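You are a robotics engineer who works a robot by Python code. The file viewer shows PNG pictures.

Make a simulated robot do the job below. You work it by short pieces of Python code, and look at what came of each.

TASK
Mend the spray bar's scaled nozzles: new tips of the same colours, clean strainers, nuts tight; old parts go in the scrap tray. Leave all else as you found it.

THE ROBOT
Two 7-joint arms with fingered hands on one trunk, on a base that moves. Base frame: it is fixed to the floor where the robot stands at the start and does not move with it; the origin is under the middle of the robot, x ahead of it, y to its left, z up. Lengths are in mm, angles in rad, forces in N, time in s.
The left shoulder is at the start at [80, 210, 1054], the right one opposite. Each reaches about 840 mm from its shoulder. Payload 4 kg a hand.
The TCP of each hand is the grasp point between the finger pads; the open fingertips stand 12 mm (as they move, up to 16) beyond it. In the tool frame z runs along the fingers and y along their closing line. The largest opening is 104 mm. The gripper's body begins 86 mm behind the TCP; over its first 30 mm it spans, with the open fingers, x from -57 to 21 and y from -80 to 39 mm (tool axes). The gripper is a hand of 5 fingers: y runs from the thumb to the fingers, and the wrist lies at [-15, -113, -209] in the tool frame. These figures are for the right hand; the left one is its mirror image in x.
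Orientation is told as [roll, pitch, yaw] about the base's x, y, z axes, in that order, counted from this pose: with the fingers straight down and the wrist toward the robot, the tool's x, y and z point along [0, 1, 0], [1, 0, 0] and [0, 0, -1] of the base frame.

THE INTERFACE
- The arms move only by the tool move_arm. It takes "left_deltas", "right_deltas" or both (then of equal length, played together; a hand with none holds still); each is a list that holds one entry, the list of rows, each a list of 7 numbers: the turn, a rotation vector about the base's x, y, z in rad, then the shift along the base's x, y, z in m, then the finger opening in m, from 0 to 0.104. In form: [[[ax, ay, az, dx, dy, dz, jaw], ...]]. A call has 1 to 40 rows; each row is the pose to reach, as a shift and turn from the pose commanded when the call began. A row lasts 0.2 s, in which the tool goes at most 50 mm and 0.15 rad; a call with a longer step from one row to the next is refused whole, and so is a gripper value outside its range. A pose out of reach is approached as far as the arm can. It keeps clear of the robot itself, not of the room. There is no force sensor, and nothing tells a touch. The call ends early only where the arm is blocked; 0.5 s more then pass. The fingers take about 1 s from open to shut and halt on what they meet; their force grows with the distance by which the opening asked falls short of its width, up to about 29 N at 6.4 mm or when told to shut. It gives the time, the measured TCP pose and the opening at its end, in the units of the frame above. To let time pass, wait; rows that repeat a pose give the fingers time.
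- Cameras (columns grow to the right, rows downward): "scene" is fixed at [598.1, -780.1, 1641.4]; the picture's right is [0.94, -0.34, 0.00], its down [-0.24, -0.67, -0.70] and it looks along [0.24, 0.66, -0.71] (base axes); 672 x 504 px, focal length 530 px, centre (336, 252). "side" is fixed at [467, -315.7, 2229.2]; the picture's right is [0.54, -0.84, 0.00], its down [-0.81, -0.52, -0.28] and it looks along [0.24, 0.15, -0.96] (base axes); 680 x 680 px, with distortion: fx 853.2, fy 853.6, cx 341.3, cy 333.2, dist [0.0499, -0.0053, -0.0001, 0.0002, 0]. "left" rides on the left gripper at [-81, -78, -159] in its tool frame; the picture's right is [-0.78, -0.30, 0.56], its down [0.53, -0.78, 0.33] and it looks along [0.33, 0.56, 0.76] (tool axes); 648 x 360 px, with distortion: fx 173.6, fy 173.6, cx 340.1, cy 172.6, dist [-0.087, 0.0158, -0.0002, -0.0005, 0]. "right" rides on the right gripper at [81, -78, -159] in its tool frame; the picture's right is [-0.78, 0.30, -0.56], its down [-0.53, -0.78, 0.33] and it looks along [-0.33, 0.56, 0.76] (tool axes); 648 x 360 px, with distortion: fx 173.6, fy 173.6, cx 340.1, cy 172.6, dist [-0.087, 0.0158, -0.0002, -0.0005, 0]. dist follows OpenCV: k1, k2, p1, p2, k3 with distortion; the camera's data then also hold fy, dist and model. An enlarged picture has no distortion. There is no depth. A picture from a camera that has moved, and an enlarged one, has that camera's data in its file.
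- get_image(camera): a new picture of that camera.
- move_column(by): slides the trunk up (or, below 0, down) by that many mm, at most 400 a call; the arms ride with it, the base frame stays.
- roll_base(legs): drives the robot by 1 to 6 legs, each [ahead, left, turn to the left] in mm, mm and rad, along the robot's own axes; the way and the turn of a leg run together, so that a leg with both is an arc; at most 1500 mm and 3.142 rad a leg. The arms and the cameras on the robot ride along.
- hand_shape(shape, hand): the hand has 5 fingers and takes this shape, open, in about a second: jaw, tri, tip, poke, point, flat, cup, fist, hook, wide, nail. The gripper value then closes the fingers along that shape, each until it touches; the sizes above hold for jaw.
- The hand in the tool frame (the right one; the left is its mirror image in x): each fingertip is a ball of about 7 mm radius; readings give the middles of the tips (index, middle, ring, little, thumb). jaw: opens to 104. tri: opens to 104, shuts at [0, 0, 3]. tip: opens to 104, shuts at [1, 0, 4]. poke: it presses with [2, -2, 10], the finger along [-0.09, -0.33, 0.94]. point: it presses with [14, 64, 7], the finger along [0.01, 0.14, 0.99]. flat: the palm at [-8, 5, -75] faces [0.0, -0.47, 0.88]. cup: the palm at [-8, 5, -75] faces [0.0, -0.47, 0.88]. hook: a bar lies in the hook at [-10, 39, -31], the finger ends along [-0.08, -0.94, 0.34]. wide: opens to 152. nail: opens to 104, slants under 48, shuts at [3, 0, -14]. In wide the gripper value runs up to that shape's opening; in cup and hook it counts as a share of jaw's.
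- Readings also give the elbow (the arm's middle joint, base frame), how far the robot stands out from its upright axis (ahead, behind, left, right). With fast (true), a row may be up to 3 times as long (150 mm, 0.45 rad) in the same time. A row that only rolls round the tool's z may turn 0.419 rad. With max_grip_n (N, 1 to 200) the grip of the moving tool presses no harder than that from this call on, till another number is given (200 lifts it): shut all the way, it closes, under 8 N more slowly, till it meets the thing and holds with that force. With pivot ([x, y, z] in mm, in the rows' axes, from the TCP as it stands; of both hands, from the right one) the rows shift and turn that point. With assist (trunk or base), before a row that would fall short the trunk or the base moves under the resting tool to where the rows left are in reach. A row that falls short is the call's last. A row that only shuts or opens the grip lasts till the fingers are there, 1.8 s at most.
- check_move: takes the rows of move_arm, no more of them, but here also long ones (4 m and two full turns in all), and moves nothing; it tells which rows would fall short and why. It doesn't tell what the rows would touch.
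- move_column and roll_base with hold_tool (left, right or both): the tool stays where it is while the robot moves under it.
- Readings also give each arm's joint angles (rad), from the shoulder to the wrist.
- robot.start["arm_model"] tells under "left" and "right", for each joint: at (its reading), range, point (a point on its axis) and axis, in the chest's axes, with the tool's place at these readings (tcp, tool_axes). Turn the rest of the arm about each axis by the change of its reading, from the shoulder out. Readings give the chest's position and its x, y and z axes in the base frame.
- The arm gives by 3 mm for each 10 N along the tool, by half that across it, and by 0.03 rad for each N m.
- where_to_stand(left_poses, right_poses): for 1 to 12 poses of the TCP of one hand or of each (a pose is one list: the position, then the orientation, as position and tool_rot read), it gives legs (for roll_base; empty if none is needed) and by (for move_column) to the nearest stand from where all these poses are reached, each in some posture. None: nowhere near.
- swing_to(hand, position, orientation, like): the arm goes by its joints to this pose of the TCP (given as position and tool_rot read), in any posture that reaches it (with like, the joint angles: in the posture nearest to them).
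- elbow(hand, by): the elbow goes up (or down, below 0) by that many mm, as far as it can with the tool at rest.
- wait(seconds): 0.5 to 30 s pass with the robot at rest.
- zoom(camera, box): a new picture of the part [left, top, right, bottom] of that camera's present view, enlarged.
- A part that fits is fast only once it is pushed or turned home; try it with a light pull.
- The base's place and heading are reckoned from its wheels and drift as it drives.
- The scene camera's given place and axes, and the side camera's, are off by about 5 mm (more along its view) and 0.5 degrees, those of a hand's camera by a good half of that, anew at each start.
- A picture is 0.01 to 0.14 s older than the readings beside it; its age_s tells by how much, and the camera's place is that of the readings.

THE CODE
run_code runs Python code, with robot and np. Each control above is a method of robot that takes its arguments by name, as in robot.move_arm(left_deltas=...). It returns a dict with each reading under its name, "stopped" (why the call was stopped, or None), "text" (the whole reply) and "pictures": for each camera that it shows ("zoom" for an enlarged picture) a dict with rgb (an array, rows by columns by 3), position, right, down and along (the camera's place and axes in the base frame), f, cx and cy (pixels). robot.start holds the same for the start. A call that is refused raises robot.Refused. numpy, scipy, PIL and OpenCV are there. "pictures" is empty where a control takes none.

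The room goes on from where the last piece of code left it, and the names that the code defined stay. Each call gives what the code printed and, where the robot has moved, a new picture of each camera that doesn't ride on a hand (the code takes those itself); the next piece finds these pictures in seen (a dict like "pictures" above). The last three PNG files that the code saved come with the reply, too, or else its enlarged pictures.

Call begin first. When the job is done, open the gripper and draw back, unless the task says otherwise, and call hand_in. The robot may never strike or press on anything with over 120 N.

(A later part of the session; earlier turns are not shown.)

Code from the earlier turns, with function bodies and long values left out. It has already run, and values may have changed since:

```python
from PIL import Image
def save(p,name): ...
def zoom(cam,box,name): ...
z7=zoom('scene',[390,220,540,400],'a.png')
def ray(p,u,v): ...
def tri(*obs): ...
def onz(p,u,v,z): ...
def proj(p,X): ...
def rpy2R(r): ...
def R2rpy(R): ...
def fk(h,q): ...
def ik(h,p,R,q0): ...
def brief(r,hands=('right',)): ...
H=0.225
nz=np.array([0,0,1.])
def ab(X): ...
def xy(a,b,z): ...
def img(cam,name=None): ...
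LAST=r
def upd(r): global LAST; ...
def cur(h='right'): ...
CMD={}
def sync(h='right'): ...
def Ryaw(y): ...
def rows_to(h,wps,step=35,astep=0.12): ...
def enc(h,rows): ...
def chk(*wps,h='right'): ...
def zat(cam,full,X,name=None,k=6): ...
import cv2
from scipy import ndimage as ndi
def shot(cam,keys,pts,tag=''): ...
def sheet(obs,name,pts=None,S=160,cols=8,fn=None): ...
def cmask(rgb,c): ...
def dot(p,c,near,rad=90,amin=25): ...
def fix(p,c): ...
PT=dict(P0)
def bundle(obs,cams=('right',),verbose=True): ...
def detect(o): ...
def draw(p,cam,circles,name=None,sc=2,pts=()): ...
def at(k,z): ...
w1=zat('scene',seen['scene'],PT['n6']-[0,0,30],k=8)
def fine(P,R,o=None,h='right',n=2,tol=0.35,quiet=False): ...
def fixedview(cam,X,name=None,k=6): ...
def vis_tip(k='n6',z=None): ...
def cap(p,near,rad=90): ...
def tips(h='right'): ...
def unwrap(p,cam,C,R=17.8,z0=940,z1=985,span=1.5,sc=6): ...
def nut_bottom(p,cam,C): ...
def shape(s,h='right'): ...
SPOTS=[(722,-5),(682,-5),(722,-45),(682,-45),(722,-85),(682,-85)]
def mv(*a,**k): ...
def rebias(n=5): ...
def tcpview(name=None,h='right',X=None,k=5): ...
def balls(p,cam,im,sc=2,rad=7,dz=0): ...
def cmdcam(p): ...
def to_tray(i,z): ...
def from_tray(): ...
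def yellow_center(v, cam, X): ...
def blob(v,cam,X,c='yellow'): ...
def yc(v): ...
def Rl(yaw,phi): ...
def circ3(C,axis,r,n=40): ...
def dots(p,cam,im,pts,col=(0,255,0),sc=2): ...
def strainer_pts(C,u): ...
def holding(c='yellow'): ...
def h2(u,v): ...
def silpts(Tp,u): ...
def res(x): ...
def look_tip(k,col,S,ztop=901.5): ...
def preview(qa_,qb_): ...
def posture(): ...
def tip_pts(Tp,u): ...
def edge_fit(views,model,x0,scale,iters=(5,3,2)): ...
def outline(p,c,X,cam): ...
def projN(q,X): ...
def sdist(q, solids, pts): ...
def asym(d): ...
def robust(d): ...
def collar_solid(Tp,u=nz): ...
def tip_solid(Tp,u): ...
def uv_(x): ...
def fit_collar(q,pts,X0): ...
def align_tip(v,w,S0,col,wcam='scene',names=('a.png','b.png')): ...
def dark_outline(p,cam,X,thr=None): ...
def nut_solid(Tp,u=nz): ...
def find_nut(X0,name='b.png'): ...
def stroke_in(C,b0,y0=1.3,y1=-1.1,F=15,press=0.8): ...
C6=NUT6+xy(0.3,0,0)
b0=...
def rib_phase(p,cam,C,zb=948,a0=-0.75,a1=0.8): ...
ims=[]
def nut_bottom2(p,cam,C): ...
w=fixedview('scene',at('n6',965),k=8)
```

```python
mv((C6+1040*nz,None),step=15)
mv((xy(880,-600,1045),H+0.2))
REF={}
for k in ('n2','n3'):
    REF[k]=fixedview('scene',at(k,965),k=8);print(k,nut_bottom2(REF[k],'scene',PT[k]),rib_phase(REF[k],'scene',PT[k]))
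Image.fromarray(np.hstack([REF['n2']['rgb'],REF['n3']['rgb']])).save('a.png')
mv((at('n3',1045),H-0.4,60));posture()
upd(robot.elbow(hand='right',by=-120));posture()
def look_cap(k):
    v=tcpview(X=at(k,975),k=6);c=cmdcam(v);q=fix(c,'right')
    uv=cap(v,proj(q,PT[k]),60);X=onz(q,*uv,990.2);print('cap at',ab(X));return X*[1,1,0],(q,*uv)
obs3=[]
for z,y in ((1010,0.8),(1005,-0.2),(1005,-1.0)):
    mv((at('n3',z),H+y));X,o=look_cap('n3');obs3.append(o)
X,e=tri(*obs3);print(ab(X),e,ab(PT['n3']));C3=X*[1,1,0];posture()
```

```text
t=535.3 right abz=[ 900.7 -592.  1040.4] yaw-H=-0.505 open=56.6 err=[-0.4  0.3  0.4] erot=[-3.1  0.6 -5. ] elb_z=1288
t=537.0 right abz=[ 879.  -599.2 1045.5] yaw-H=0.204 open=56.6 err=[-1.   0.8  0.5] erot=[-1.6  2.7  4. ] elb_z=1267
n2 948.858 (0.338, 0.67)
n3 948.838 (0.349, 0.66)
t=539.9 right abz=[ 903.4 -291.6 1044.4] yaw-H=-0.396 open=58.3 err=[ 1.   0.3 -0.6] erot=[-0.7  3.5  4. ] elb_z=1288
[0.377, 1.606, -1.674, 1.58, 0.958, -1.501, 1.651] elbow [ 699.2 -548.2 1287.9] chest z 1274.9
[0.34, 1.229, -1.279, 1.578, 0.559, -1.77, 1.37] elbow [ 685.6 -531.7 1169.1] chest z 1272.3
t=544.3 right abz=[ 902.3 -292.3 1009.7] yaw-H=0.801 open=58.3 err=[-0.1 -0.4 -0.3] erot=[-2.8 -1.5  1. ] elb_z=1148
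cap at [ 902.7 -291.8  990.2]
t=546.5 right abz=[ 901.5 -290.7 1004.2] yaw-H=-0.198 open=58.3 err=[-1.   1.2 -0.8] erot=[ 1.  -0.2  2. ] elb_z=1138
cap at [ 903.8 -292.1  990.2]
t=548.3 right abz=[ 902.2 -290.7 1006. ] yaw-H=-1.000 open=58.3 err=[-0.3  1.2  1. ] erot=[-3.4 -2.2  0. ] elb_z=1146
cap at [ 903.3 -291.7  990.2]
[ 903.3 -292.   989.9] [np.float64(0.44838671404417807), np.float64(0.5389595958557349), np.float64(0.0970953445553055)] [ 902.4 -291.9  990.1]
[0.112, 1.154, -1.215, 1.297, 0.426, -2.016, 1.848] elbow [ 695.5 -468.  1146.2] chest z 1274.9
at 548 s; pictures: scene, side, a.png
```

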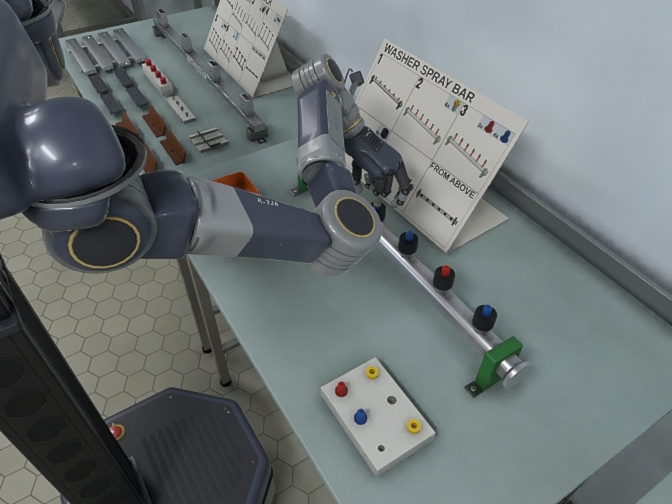

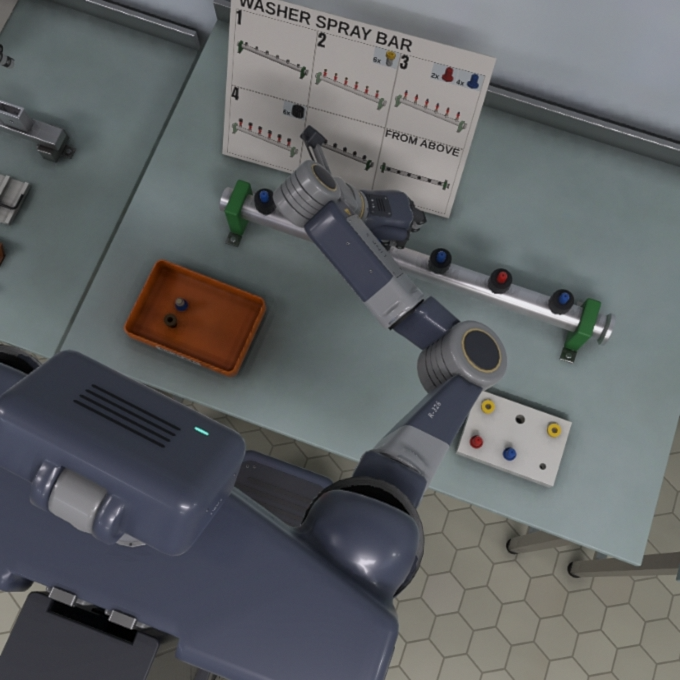

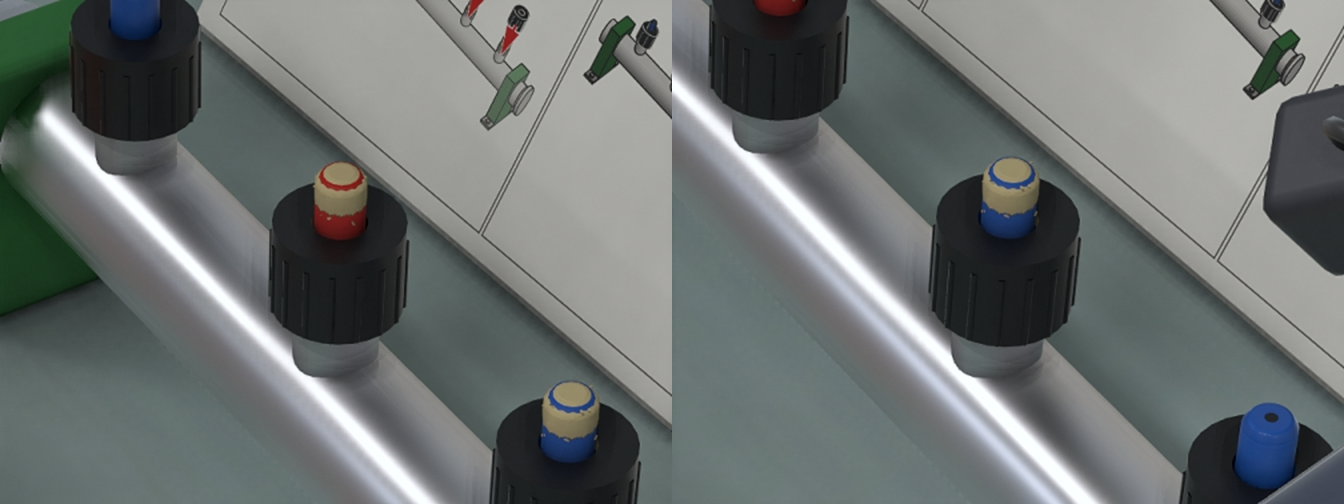

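```python
mv((C3+1005*nz,H-0.6))
rows=rows_to('right',[(C3+965*nz,H-0.6),(C3+966*nz,H+1.8)],step=20,astep=0.2);t=robot.check_move(right_deltas=enc('right',rows))['text'];print(t)
assert t.startswith('every')
mv((C3+965*nz,None),step=10)
v=tcpview('a.png')
mv((None,None,0),max_grip_n=200);tips()
for y in (-0.3,-0.1,0.1,0.4):
    mv((None,H+y),astep=0.08);tips()
v=tcpview('b.png')
```

```text
t=549.6 right abz=[ 902.3 -290.8 1005.5] yaw-H=-0.598 open=58.3 err=[-1.1  1.1  0.5] erot=[-0.8  4.2  2. ] elb_z=1146
every row is in reach
right fingertips at the last pose, as now bent (base frame): [[922.0, -53.0, 962.0], [937.0, -46.0, 962.0], [971.0, -78.0, 1021.0], [982.0, -75.0, 1028.0], [962.0, -117.0, 963.0]]
t=550.7 right abz=[ 903.2 -293.2  965.8] yaw-H=-0.602 open=58.3 err=[-0.2 -1.2  0.8] erot=[-1.3  3.3 -2. ] elb_z=1130
t=552.4 right abz=[ 902.8 -292.9  965.6] yaw-H=-0.600 open=26.0 err=[-0.5 -1.   0.6] erot=[-5.   3.4  0. ] elb_z=1129
tips [[9.2, 18.3, 3.9], [-8.6, 18.5, 3.2], [-0.2, -21.7, 2.0]] open 26.0
t=553.7 right abz=[ 901.6 -295.5  963.4] yaw-H=-0.309 open=20.8 err=[-1.7 -3.5 -1.6] erot=[-4.8  4.7 -9. ] elb_z=1126
tips [[10.0, 19.4, 3.5], [-9.9, 16.4, 2.8], [6.3, -21.5, 2.4]] open 20.8
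t=554.7 right abz=[ 904.4 -292.8  963.8] yaw-H=-0.107 open=21.4 err=[ 1.  -0.9 -1.2] erot=[-2.6 -5.8 -7. ] elb_z=1131
tips [[9.6, 17.8, 4.0], [-9.8, 18.5, 3.3], [-1.2, -21.8, 2.2]] open 21.4
t=555.8 right abz=[ 904.6 -292.7  963.8] yaw-H=0.099 open=21.4 err=[ 1.3 -0.7 -1.2] erot=[ 0.5 -5.  -1. ] elb_z=1138
tips [[10.9, 18.3, 3.9], [-9.8, 18.5, 3.3], [-2.1, -22.2, 2.7]] open 21.4
t=557.0 right abz=[ 904.3 -293.1  965.5] yaw-H=0.403 open=21.4 err=[ 1.  -1.2  0.5] erot=[-1.8 -0.8  3. ] elb_z=1143
tips [[9.7, 17.6, 3.6], [-9.8, 18.5, 3.3], [0.2, -21.6, 2.7]] open 21.4
at 557 s; pictures: scene, side, a.png, b.png
```

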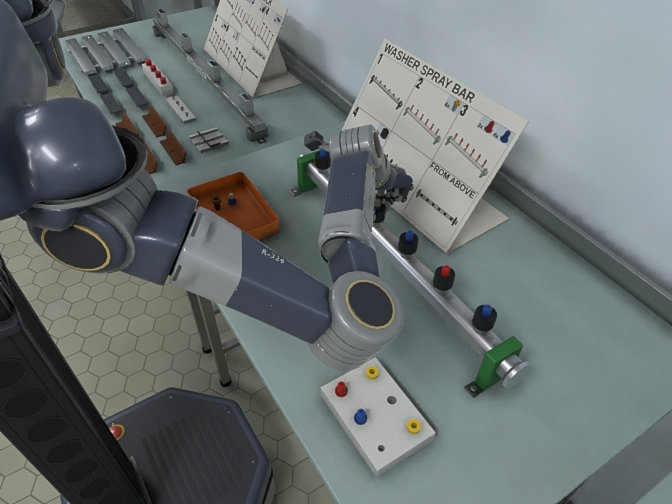

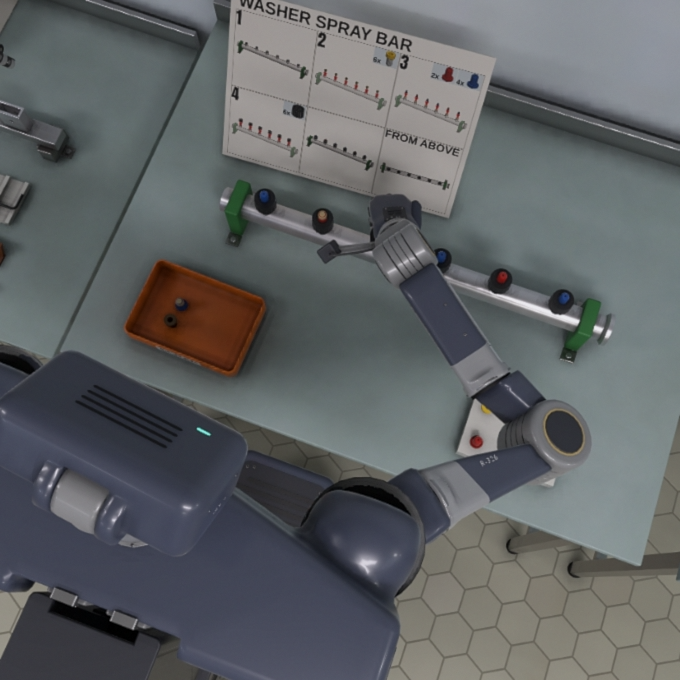

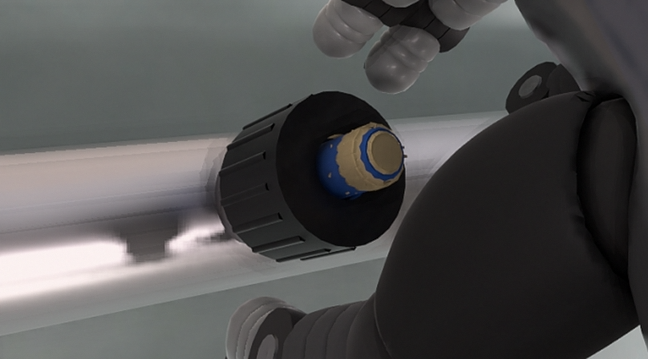

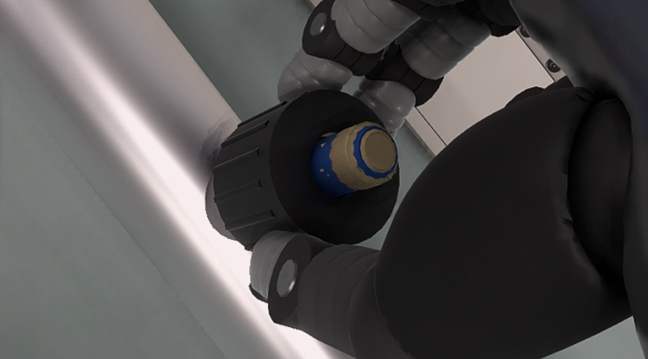

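```python
mv((C3+965.8*nz,H+1.8),astep=0.14);tips();mv((None,None,58),quiet=True)
def stroke_out(C,zc,y0=-0.6,y1=1.8,F=15,release=True):
    mv((C+zc*nz,H+y0,None),astep=0.3,quiet=True)
    mv((None,None,0),max_grip_n=F,quiet=True)
    mv((C+(zc+0.32*(y1-y0)+0.2)*nz,H+y1),astep=0.14);tips()
    if release: mv((None,None,58),quiet=True)
zc=965.8;ims=[]
for s in range(6):
    stroke_out(C3,zc);zc+=0.76
    mv((C3+zc*nz,H+0.2),astep=0.3,quiet=True)
    w=fixedview('scene',at('n3',965),k=8);print('bottom',nut_bottom2(w,'scene',PT['n3']))
save(w,'a.png');v=tcpview('b.png');posture()
```

```text
t=559.4 right abz=[ 904.4 -291.9  964.8] yaw-H=1.802 open=21.5 err=[ 1.  0. -1.] erot=[4.6 2.1 2. ] elb_z=1172
tips [[7.7, 18.9, 3.8], [-10.3, 16.9, 3.6], [2.9, -21.8, 3.1]] open 21.5
t=569.5 right abz=[ 904.2 -292.1  966.3] yaw-H=1.801 open=26.8 err=[ 0.9 -0.1 -0.5] erot=[2.5 2.6 1. ] elb_z=1180
tips [[8.7, 21.1, 4.2], [-7.5, 18.7, 3.1], [0.5, -22.3, 3.1]] open 26.8
bottom 950.288
t=580.2 right abz=[ 903.3 -292.4  967.5] yaw-H=1.800 open=27.6 err=[ 0.  -0.5 -0. ] erot=[4.6 2.1 0. ] elb_z=1182
tips [[9.1, 18.9, 4.6], [-9.2, 19.7, 2.8], [0.3, -22.4, 3.1]] open 27.6
bottom 959.506
t=590.8 right abz=[ 903.9 -291.9  968.3] yaw-H=1.803 open=25.3 err=[0.5 0.  0. ] erot=[ 4.4 -1.   3. ] elb_z=1190
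tips [[8.8, 18.4, 4.2], [-9.3, 18.7, 4.4], [0.1, -22.7, 2.7]] open 25.3
bottom 940.759
t=601.3 right abz=[ 902.9 -291.2  968.6] yaw-H=1.802 open=26.1 err=[-0.4  0.8 -0.4] erot=[6.1 0.4 2. ] elb_z=1195
tips [[10.6, 19.0, 3.4], [-8.9, 18.0, 4.1], [0.3, -23.1, 2.9]] open 26.1
bottom 958.205
t=611.7 right abz=[ 903.4 -292.   969.4] yaw-H=1.803 open=24.4 err=[ 0.1 -0.1 -0.4] erot=[-2.3  5.6  3. ] elb_z=1194
tips [[9.1, 19.1, 4.2], [-8.7, 18.5, 4.2], [0.1, -22.8, 2.7]] open 24.4
bottom 940.121
t=622.9 right abz=[ 902.5 -292.3  970.4] yaw-H=1.804 open=25.4 err=[-0.8 -0.4 -0.2] erot=[-3.1  0.3  4. ] elb_z=1197
tips [[7.7, 18.8, 4.1], [-9.2, 18.4, 4.5], [-0.7, -23.1, 3.2]] open 25.4
bottom 952.35
[0.6, 1.304, -1.667, 1.618, 0.761, -1.082, 0.998] elbow [ 657.6 -599.  1197.4] chest z 1276.7
at 626 s; pictures: scene, side, a.png, b.png
```

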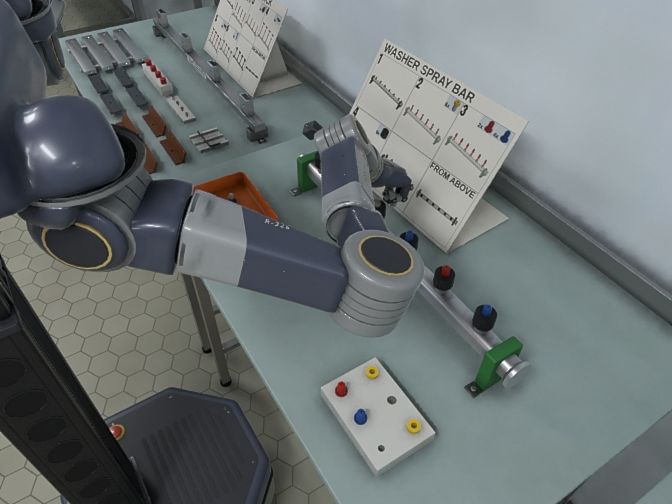

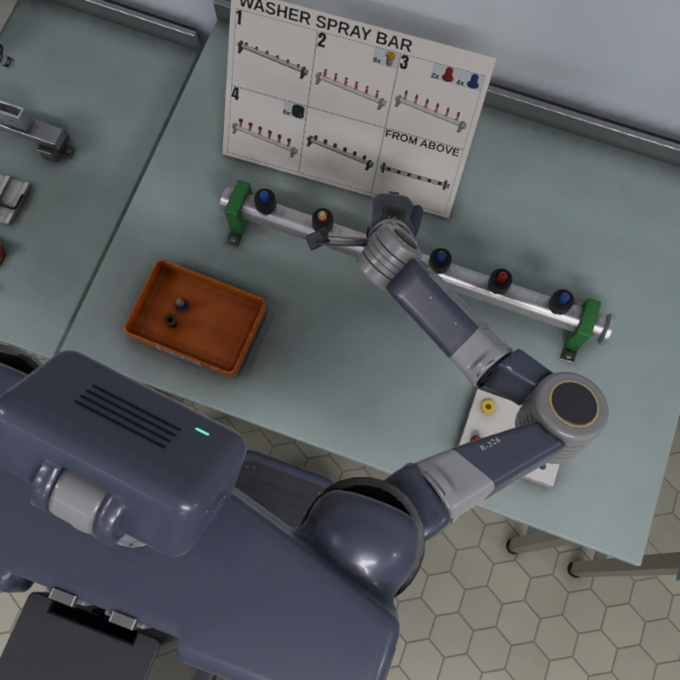

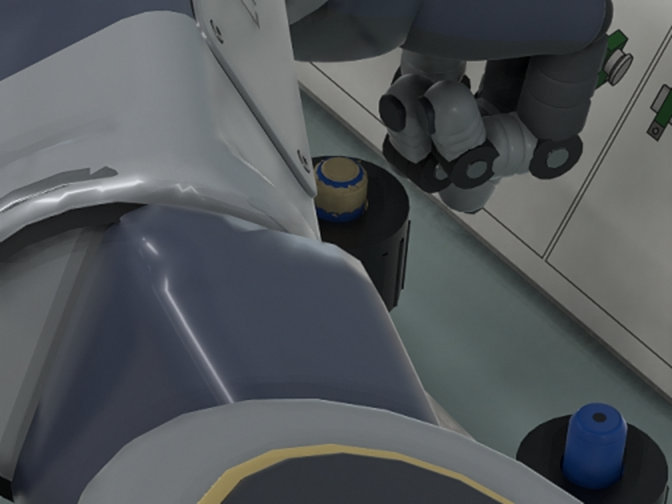

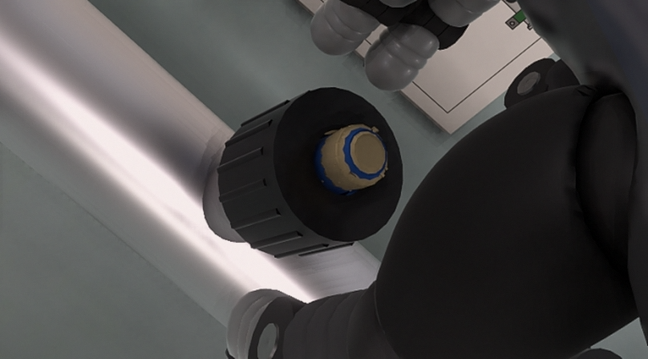

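```python
upd(robot.elbow(hand='right',by=-150));posture()
mv((C3+zc*nz,H-0.2),astep=0.3,quiet=True)
w=fixedview('scene',at('n3',965),'c.png',k=8);print('bottom',nut_bottom2(w,'scene',PT['n3']))
stroke_out(C3,zc);zc+=0.7
stroke_out(C3,zc,y0=-0.6,y1=0.3,release=False)
v=tcpview('a.png')
mv((C3+(zc+4)*nz,None),step=1.5);tips();v=tcpview('b.png');posture()
```

```text
[0.48, 0.792, -1.077, 1.614, 0.408, -1.388, 0.527] elbow [ 604.8 -530.2 1057. ] chest z 1273.0
bottom 954.076
t=636.3 right abz=[ 902.5 -290.7  972.4] yaw-H=1.802 open=26.2 err=[-0.8  1.3  1.1] erot=[1.3 3.4 2. ] elb_z=1132
tips [[8.8, 19.9, 3.0], [-9.1, 18.0, 4.2], [1.4, -23.9, 3.2]] open 26.2
t=644.7 right abz=[ 903.1 -291.4  971. ] yaw-H=0.301 open=26.2 err=[-0.2  0.5 -0.5] erot=[ 0.2 -4.1  1. ] elb_z=1061
tips [[9.0, 19.5, 3.6], [-9.1, 19.1, 4.3], [-0.4, -23.4, 2.7]] open 26.2
t=645.8 right abz=[ 903.2 -290.5  975. ] yaw-H=0.299 open=26.2 err=[-0.1  1.4 -0.1] erot=[-1.6 -1.5 -1. ] elb_z=1062
tips [[9.0, 19.5, 3.6], [-9.1, 19.1, 4.3], [-0.4, -23.4, 2.7]] open 26.2
[0.506, 0.817, -1.094, 1.611, 0.492, -1.353, 0.433] elbow [ 607.8 -535.1 1062.3] chest z 1275.2
at 646 s; pictures: scene, side, c.png, a.png, b.png
```

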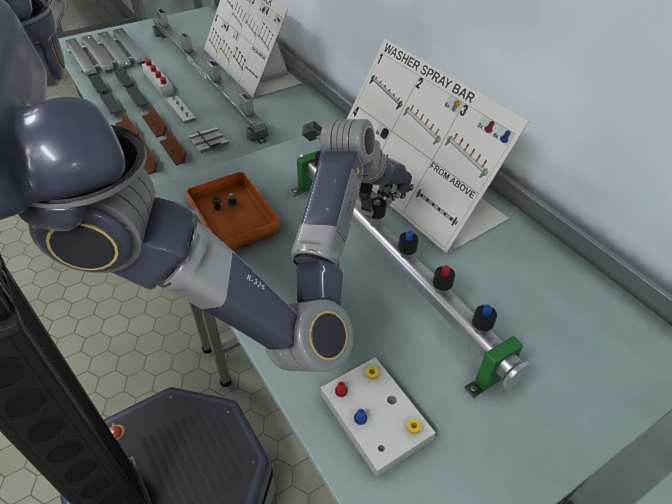

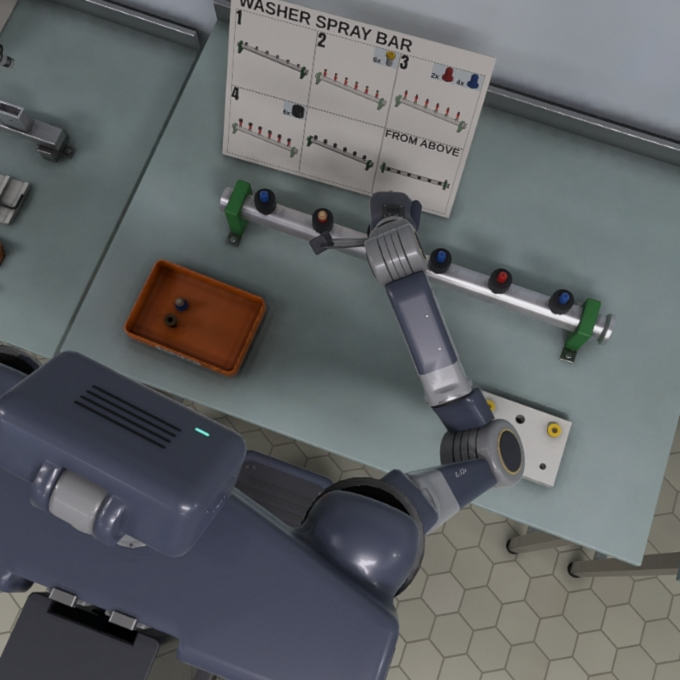

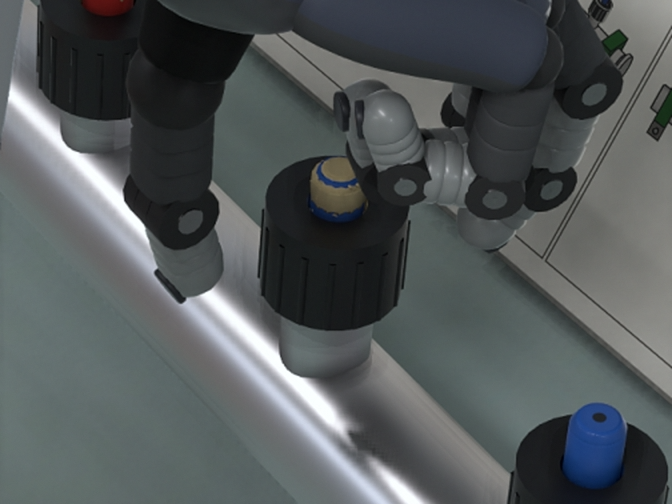

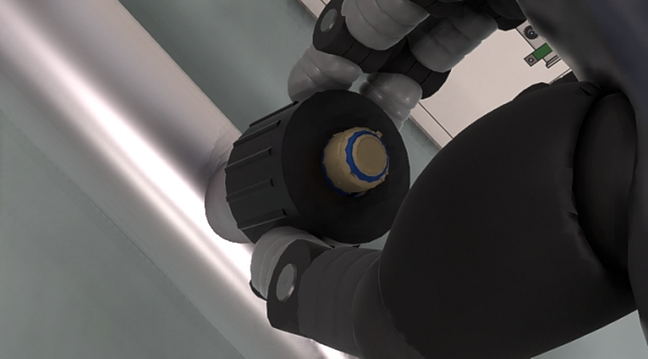

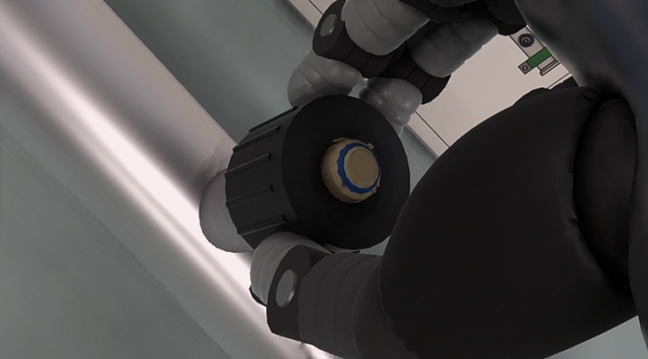

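```python
mv((C3+1022*nz,None),step=4);tips();w=fixedview('scene',at('n3',985),'a.png',k=7)
PARK3=xy(790,-380,0)
mv((C3+1035*nz,None),(PARK3+1035*nz,H+0.1),(PARK3+890*nz,None),step=25);tips();posture()
mv((PARK3+871.6*nz,None),step=4);tips()
mv((None,None,58));mv((PARK3+930*nz,None),step=15)
v=tcpview('b.png',X=PARK3+875*nz)
mv((PARK3+1030*nz,H+0.2));shape('tip');posture()
```

```text
t=648.7 right abz=[ 903.7 -291.9 1021.1] yaw-H=0.300 open=26.2 err=[ 0.3  0.1 -0.9] erot=[-0.7 -1.3 -0. ] elb_z=1084
tips [[9.0, 19.5, 3.6], [-9.1, 19.1, 4.3], [-0.4, -23.4, 2.7]] open 26.2
t=651.7 right abz=[ 788.7 -380.6  889.1] yaw-H=0.101 open=26.0 err=[-1.3 -0.6 -0.9] erot=[-0.7  7.   1. ] elb_z=987
tips [[9.0, 19.5, 3.6], [-8.9, 20.4, 4.1], [-0.4, -23.4, 2.7]] open 26.0
[1.47, 0.284, -1.719, 1.948, 0.14, -1.269, 0.25] elbow [ 418.5 -509.3  987.2] chest z 1274.8
t=653.1 right abz=[ 788.5 -378.8  872.2] yaw-H=0.101 open=26.0 err=[-1.5  1.2  0.6] erot=[-0.7  7.   1. ] elb_z=989
tips [[9.0, 19.5, 3.6], [-8.9, 20.4, 4.1], [-0.4, -23.4, 2.7]] open 26.0
t=654.7 right abz=[ 788.5 -378.8  872.5] yaw-H=0.101 open=58.7 err=[-1.5  1.2  0.9] erot=[-0.7  7.   1. ] elb_z=989
t=656.0 right abz=[ 789.3 -378.2  931.2] yaw-H=0.096 open=59.0 err=[-0.7  1.8  1.2] erot=[-0.7  7.  -4. ] elb_z=992
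t=657.5 right abz=[ 789.6 -381.1 1029.7] yaw-H=0.198 open=59.0 err=[-0.4 -1.1 -0.3] erot=[-2.  -0.4 -2. ] elb_z=1036
[[0.8, 57.8, 1.9], [-8.4, -3.9, -43.5], [-24.9, -7.2, -55.2], [-36.9, -9.0, -61.8], [0.4, -59.1, 2.0]] 98.6
[0.918, 0.668, -1.119, 2.142, 0.518, -1.693, 0.386] elbow [ 524.2 -571.4 1035.5] chest z 1274.1
at 658 s; pictures: scene, side, a.png, b.png
```

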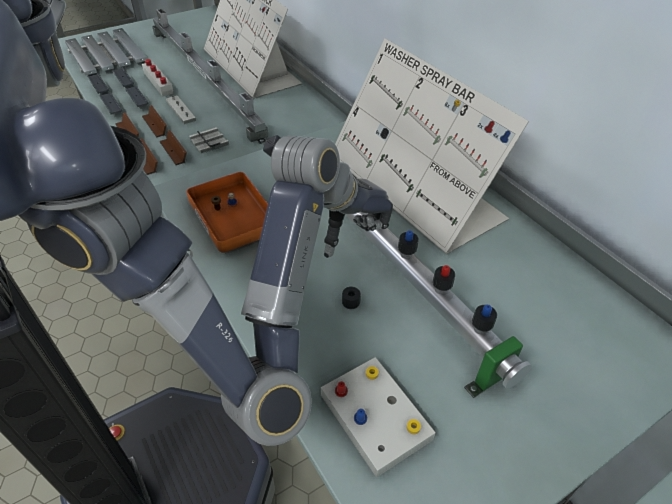

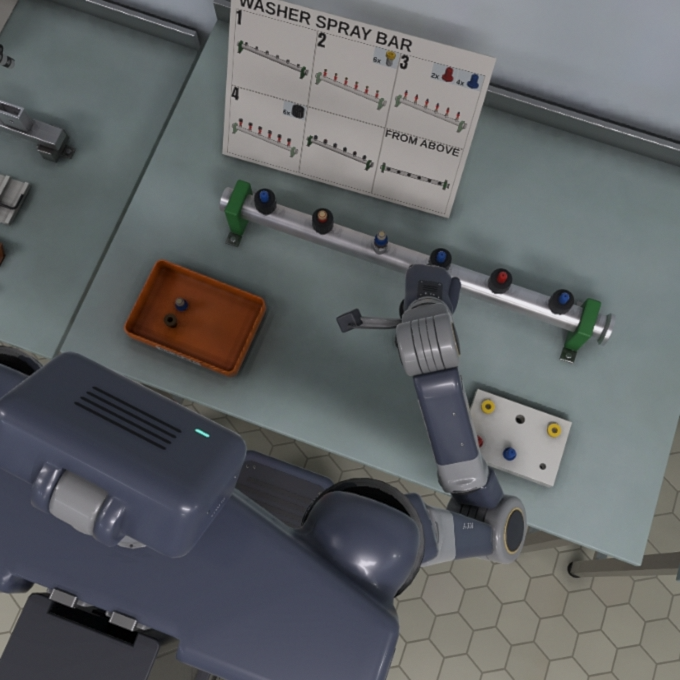

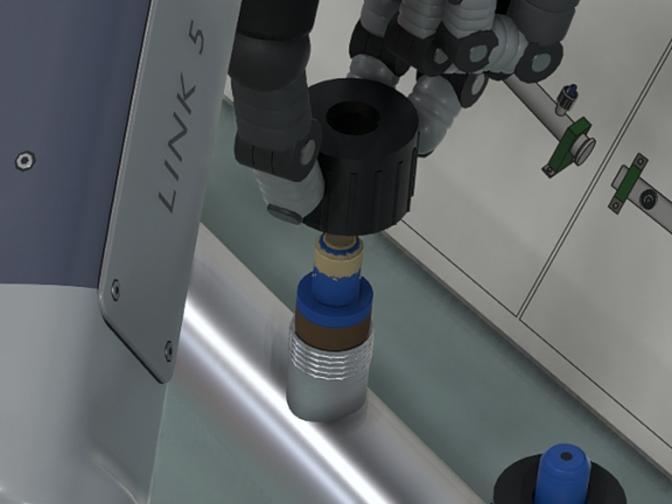

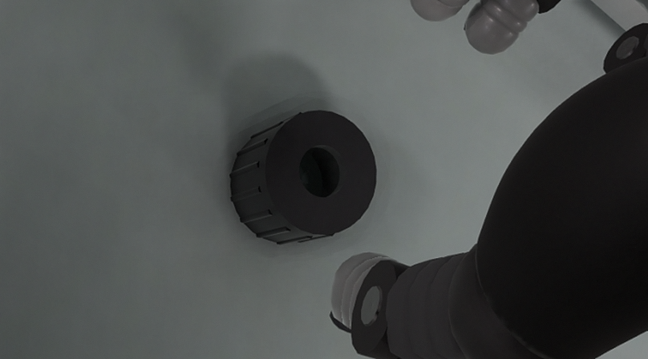

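```python
def elbow_to(z):
    dz=z-LAST['right_elbow'][2]
    if abs(dz)>25: upd(robot.elbow(hand='right',by=float(dz)))
    posture()
elbow_to(1170)
mv((C3+1035*nz,H+0.3,32));mv((C3+1005*nz,None),step=12);X,o=look_cap('n3')
G=X-CMD['right'][1]@np.array([0.7,0,0])
mv((G+983.5*nz,None),step=6);mv((None,None,0),max_grip_n=5);tips()
mv((G+1012*nz,None),step=3);tips()
v=tcpview('a.png',X=G+990*nz,k=5)
```

```text
[1.079, 1.18, -1.515, 2.142, 0.794, -1.37, 0.801] elbow [ 541.4 -674.2 1157.7] chest z 1273.7
t=661.2 right abz=[ 903.9 -292.6 1033.6] yaw-H=0.300 open=35.1 err=[ 0.6 -0.7 -1.4] erot=[3.8 1.2 0. ] elb_z=1180
t=662.9 right abz=[ 902.5 -293.  1004.3] yaw-H=0.300 open=29.3 err=[-0.9 -1.1 -0.7] erot=[3.8 1.2 0. ] elb_z=1166
cap at [ 902.5 -291.2  990.2]
t=664.3 right abz=[ 902.1 -292.5  983.2] yaw-H=0.300 open=29.3 err=[-0.7 -0.7 -0.3] erot=[3.8 1.2 0. ] elb_z=1154
t=665.6 right abz=[ 902.1 -292.1  983.4] yaw-H=0.300 open=7.3 err=[-0.7 -0.3 -0.1] erot=[3.8 1.2 0. ] elb_z=1154
tips [[1.0, 10.8, 4.3], [-8.2, -3.3, -48.7], [-0.2, -12.3, 3.3]] open 7.3
t=668.0 right abz=[ 902.3 -292.4 1013.1] yaw-H=0.300 open=7.0 err=[-0.4 -0.5  1.1] erot=[3.8 1.2 0. ] elb_z=1171
tips [[1.0, 10.8, 4.3], [-8.3, -1.9, -57.4], [-0.2, -12.3, 3.3]] open 7.0
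at 668 s; pictures: scene, side, a.png
```

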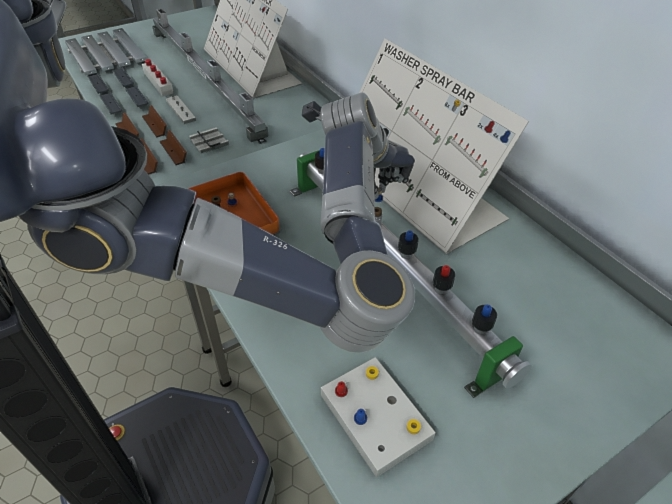

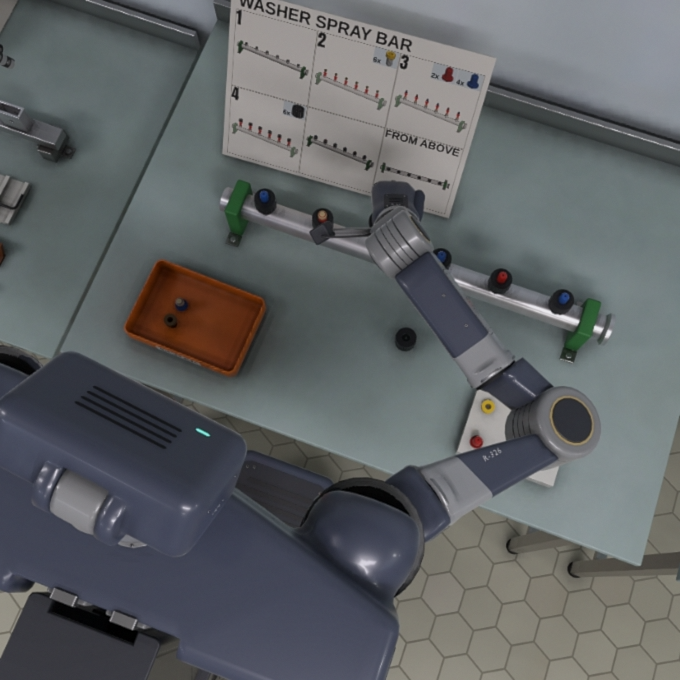

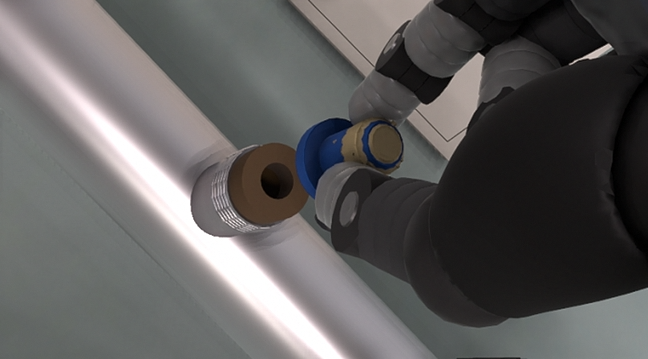

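```python
SPOTS[2:]=[(733,-52),(678,-50),(728,-90),(688,-88)]
to_tray(2,884)
mv((None,None,26));mv((CMD['right'][0]+90*nz,None),step=20);posture()
v=tcpview('a.png',X=xy(700,-40,865),k=3)
mv((xy(800,-220,1040),H+0.6));shape('tri');mv((C3+1030*nz,H+0.3,40));mv((C3+990*nz,None),step=12)
def brown_outline(p,cam,X):
    q=fix(p,cam);R,G_,B_=[ndi.gaussian_filter(p['rgb'][...,i].astype(float),0.6) for i in range(3)]
    m=ndi.binary_fill_holes(ndi.binary_opening((R>1.5*B_)&(R>1.2*G_)&(R<1.9*G_)&(G_>1.1*B_),iterations=1));L,n=ndi.label(m)
    u=proj(q,X);ds=[np.linalg.norm(np.array(ndi.center_of_mass(L==i))[::-1]-u) if (L==i).sum()>400 else 1e9 for i in range(1,n+1)]
    m=(L==(np.argmin(ds)+1)).astype(np.uint8)
    return q,max(cv2.findContours(m,cv2.RETR_EXTERNAL,cv2.CHAIN_APPROX_NONE)[0],key=len)[::2,0,:].astype(float)
def look_brown(C,name='b.png'):
    v=tcpview(X=C+965*nz,k=6);c=cmdcam(v);X=fit_collar(*brown_outline(c,'right',C+963*nz),C+967.3*nz);print('collar at',ab(X))
    draw(c,'right',[(X,10.3),(X-8*nz,10.3)],name);return X*[1,1,0]
G=look_brown(C3)
```

```text
t=671.3 right abz=[733.1 -52.  936.2] yaw-H=1.104 open=5.8 err=[0.1 0.  1.2] erot=[-1.3  8.5  4. ] elb_z=1134
tips [[1.0, 10.8, 4.3], [-8.3, -1.9, -57.4], [1.4, -12.4, 2.5]] open 5.8
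t=674.3 right abz=[731.4 -52.6 884.8] yaw-H=1.103 open=24.8 err=[-1.6 -0.6  0.8] erot=[0.5 7.6 3. ] elb_z=1117
t=675.8 right abz=[733.3 -51.2 975.2] yaw-H=1.103 open=24.8 err=[0.3 0.8 1.2] erot=[0.5 7.6 3. ] elb_z=1154
[0.077, 1.169, -1.527, 1.639, 0.878, -1.056, 0.508] elbow [ 699.4 -459.2 1154.5] chest z 1274.0
t=677.6 right abz=[ 799.6 -220.2 1041.1] yaw-H=0.600 open=24.8 err=[-0.4 -0.2  1.1] erot=[ 1.9  2.5 -0. ] elb_z=1172
[[7.0, 58.2, 2.9], [-9.6, 54.3, 3.7], [-25.0, -6.4, -55.5], [-35.8, -8.6, -62.4], [-0.2, -58.7, 1.4]] 96.0
t=679.9 right abz=[ 903.8 -292.5 1029.4] yaw-H=0.306 open=43.1 err=[ 0.5 -0.6 -0.6] erot=[-2.2  0.4  6. ] elb_z=1174
t=681.2 right abz=[ 904.  -292.6  991.1] yaw-H=0.296 open=40.8 err=[ 0.7 -0.6  1.1] erot=[-1.5  4.8 -4. ] elb_z=1156
collar at [ 901.6 -290.8  967.3]
at 681 s; pictures: scene, side, a.png, b.png
```

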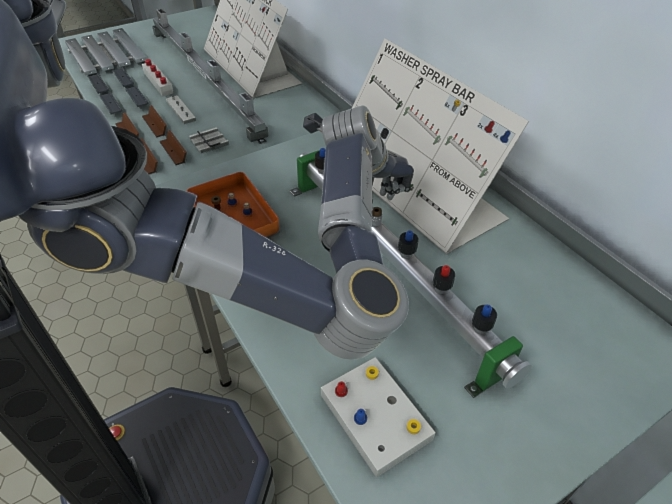

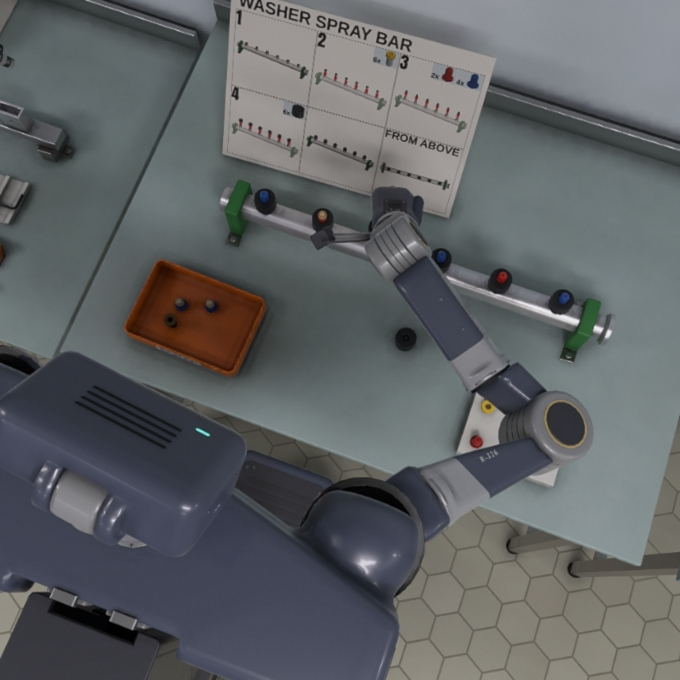

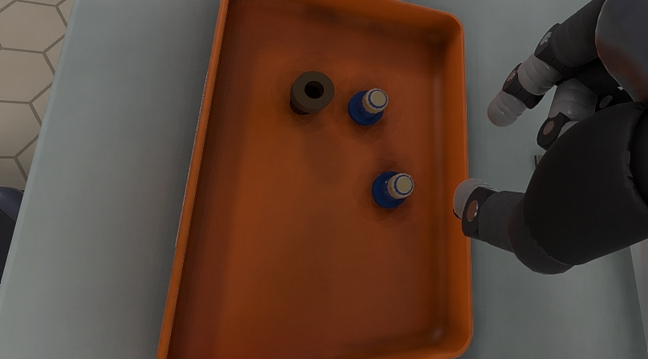

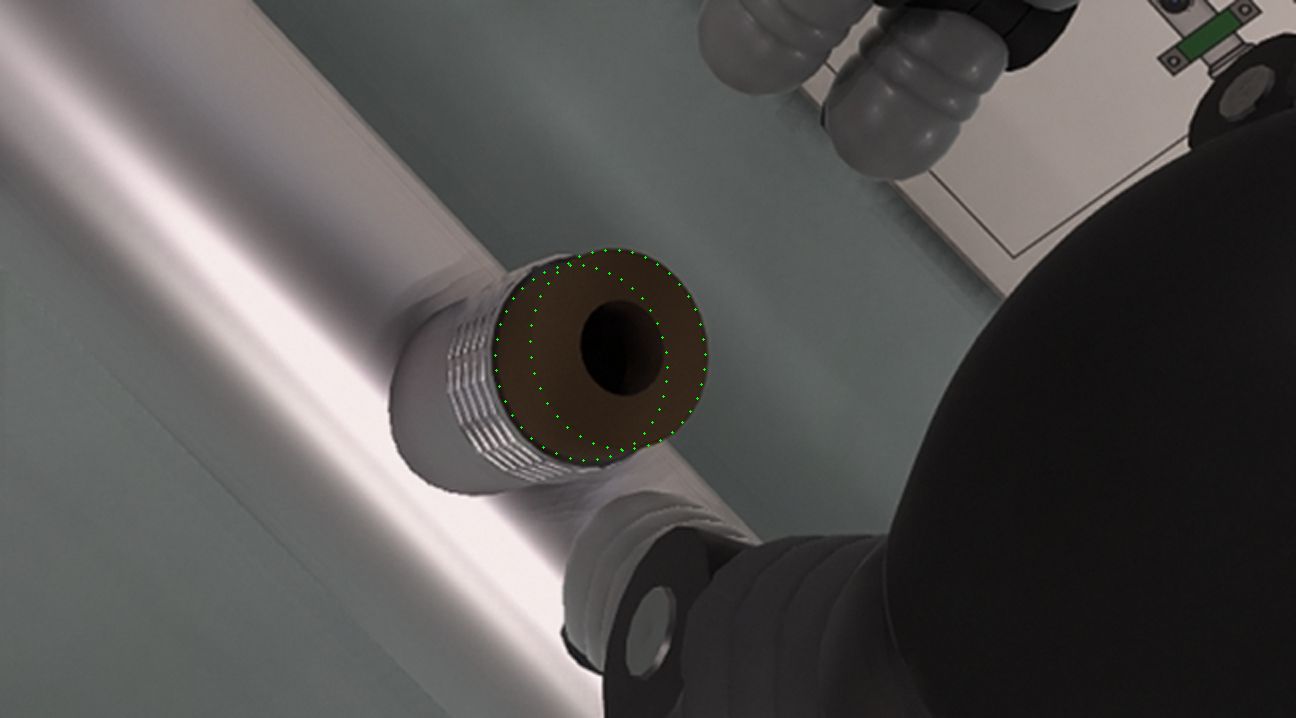

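```python
G=(G+C3)/2
mv((G+965.2*nz,None),step=6);mv((None,None,0),max_grip_n=5);tips()
mv((G+972*nz,None),step=2);tips();v=tcpview('a.png',k=6)
mv((G+1010*nz,None),step=4);tips();v=tcpview('b.png',X=G+990*nz,k=5)
```

```text
t=682.5 right abz=[ 903.  -292.3  966.1] yaw-H=0.296 open=40.8 err=[ 0.6 -1.   0.9] erot=[-1.5  4.8 -4. ] elb_z=1144
t=684.2 right abz=[ 903.4 -292.   966.4] yaw-H=0.296 open=13.3 err=[ 0.9 -0.6  1.2] erot=[-1.5  4.8 -4. ] elb_z=1148
tips [[9.3, 11.8, 4.4], [-7.9, 14.7, 3.9], [-0.4, -15.7, 2.8]] open 13.3
t=685.5 right abz=[ 901.  -289.8  972.6] yaw-H=0.296 open=14.6 err=[-1.4  1.5  0.6] erot=[-1.5  4.8 -4. ] elb_z=1148
tips [[9.3, 11.8, 4.4], [-8.0, 13.6, 4.4], [-0.4, -15.7, 2.8]] open 14.6
t=687.9 right abz=[ 903.2 -292.  1010.3] yaw-H=0.296 open=13.6 err=[ 0.7 -0.6  0.3] erot=[-1.5  4.8 -4. ] elb_z=1166
tips [[9.3, 11.8, 4.4], [-8.0, 13.6, 4.4], [0.9, -16.6, 2.7]] open 13.6
at 688 s; pictures: scene, side, a.png, b.png
```

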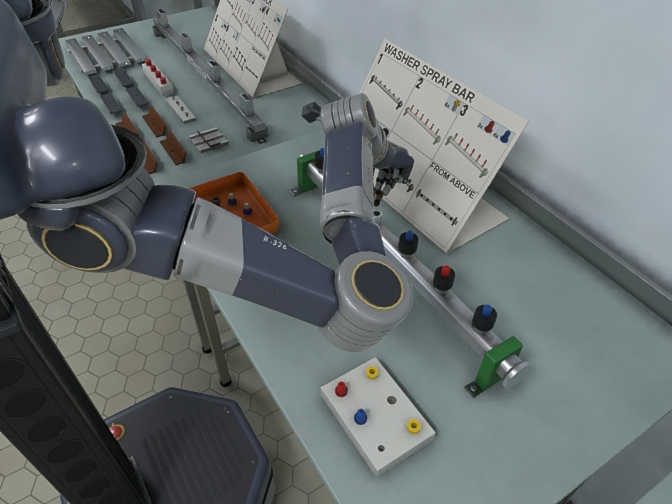

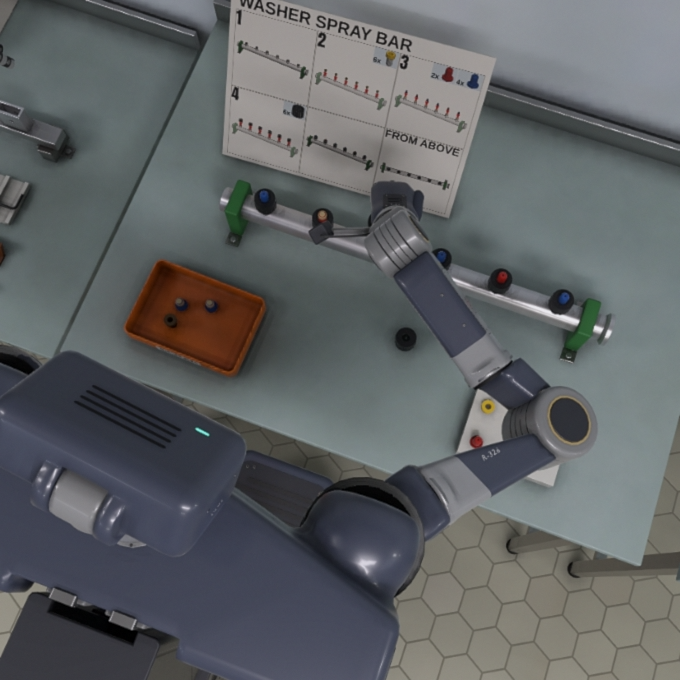

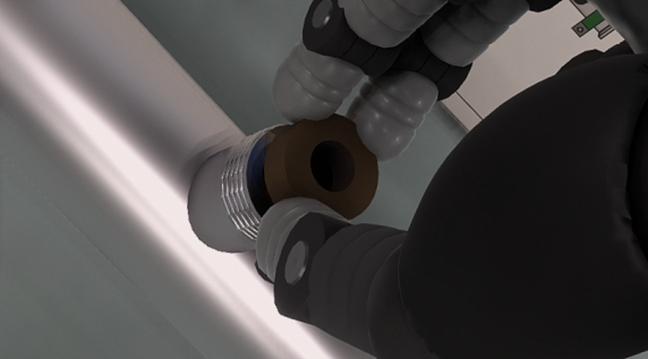

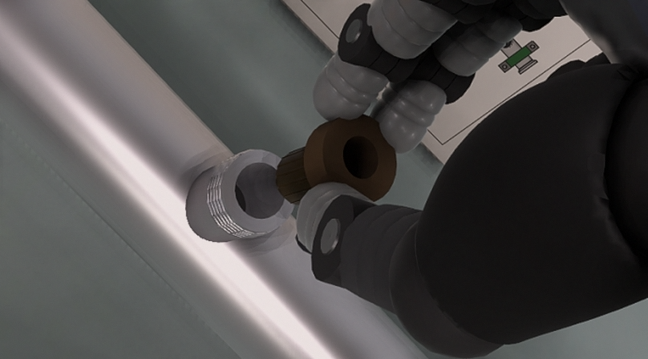

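```python
to_tray(3,888)
mv((None,None,30));mv((CMD['right'][0]+90*nz,None),step=20);posture()
v=tcpview('a.png',X=xy(700,-40,865),k=3)
mv((xy(770,-200,1020),H+0.7,30),(xy(780,-450,1020),H-0.2),quiet=True);elbow_to(1230)
S=at('s1',0)
mv((S+960*nz,H-0.6));mv((S+915*nz,None),step=15);posture()
v=tcpview(X=S+886*nz,k=6);o1=blob(cmdcam(v),'right',S+882*nz)
mv((S+915*nz,H-1.3));mv((S+905*nz,None));posture()
v=tcpview(X=S+886*nz,k=6);o2=blob(cmdcam(v),'right',S+882*nz)
X,e=tri(o1,o2);print(ab(X),e,ab(onz(*o2,882.3)));S=onz(*o2,882.3)*[1,1,0]
draw(cmdcam(v),'right',[(S+886.3*nz,10.3),(S+878.3*nz,10.3)],'b.png');tips()
```

```text
t=691.6 right abz=[677.6 -49.9 935. ] yaw-H=1.097 open=13.2 err=[-0.4  0.1  0. ] erot=[ 0.4 -1.3 -3. ] elb_z=1126
tips [[8.9, 10.4, 3.7], [-9.3, 14.2, 3.6], [-0.2, -15.9, 2.7]] open 13.2
t=694.5 right abz=[678.  -49.9 888.5] yaw-H=1.097 open=28.4 err=[-0.   0.1  0.5] erot=[ 2.2 -2.3 -3. ] elb_z=1107
t=695.9 right abz=[678.3 -50.8 978.5] yaw-H=1.103 open=28.4 err=[ 0.3 -0.8  0.5] erot=[3.6 0.4 3. ] elb_z=1147
[0.047, 1.134, -1.548, 1.792, 0.757, -1.159, 0.674] elbow [ 697.6 -452.  1146.7] chest z 1272.8
[1.204, 1.414, -1.693, 2.185, 0.761, -1.339, 1.265] elbow [ 514.9 -707.4 1228.6] chest z 1274.8
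t=702.5 right abz=[ 721.5 -539.6  960. ] yaw-H=-0.598 open=28.4 err=[0.1 1.6 0. ] erot=[-1.4 -0.3  2. ] elb_z=1201
t=703.4 right abz=[ 720.6 -542.5  915.3] yaw-H=-0.598 open=28.4 err=[-0.8 -1.3  0.3] erot=[-0.3  1.4  2. ] elb_z=1176
[1.573, 1.203, -2.119, 2.145, 0.288, -1.265, 1.52] elbow [ 411.4 -701.2 1175.9] chest z 1275.3
t=705.0 right abz=[ 721.8 -540.8  915.1] yaw-H=-1.298 open=28.4 err=[0.4 0.4 0.1] erot=[-0.6  6.   2. ] elb_z=1095
t=705.6 right abz=[ 721.1 -540.2  905.3] yaw-H=-1.297 open=28.4 err=[-0.4  0.9  0.3] erot=[-1.3  4.8  3. ] elb_z=1090
[1.316, 0.897, -1.881, 1.99, 0.25, -1.892, 1.955] elbow [ 469.2 -656.1 1090.2] chest z 1272.3
[ 722.3 -541.1  882. ] [np.float64(0.4376600964631506), np.float64(0.4376600964633513)] [ 722.3 -541.5  882.3]
tips [[9.2, 21.1, 4.3], [-8.8, 22.4, 3.9], [-1.2, -22.7, 3.5]] open 28.4
at 706 s; pictures: scene, side, a.png, b.png
```

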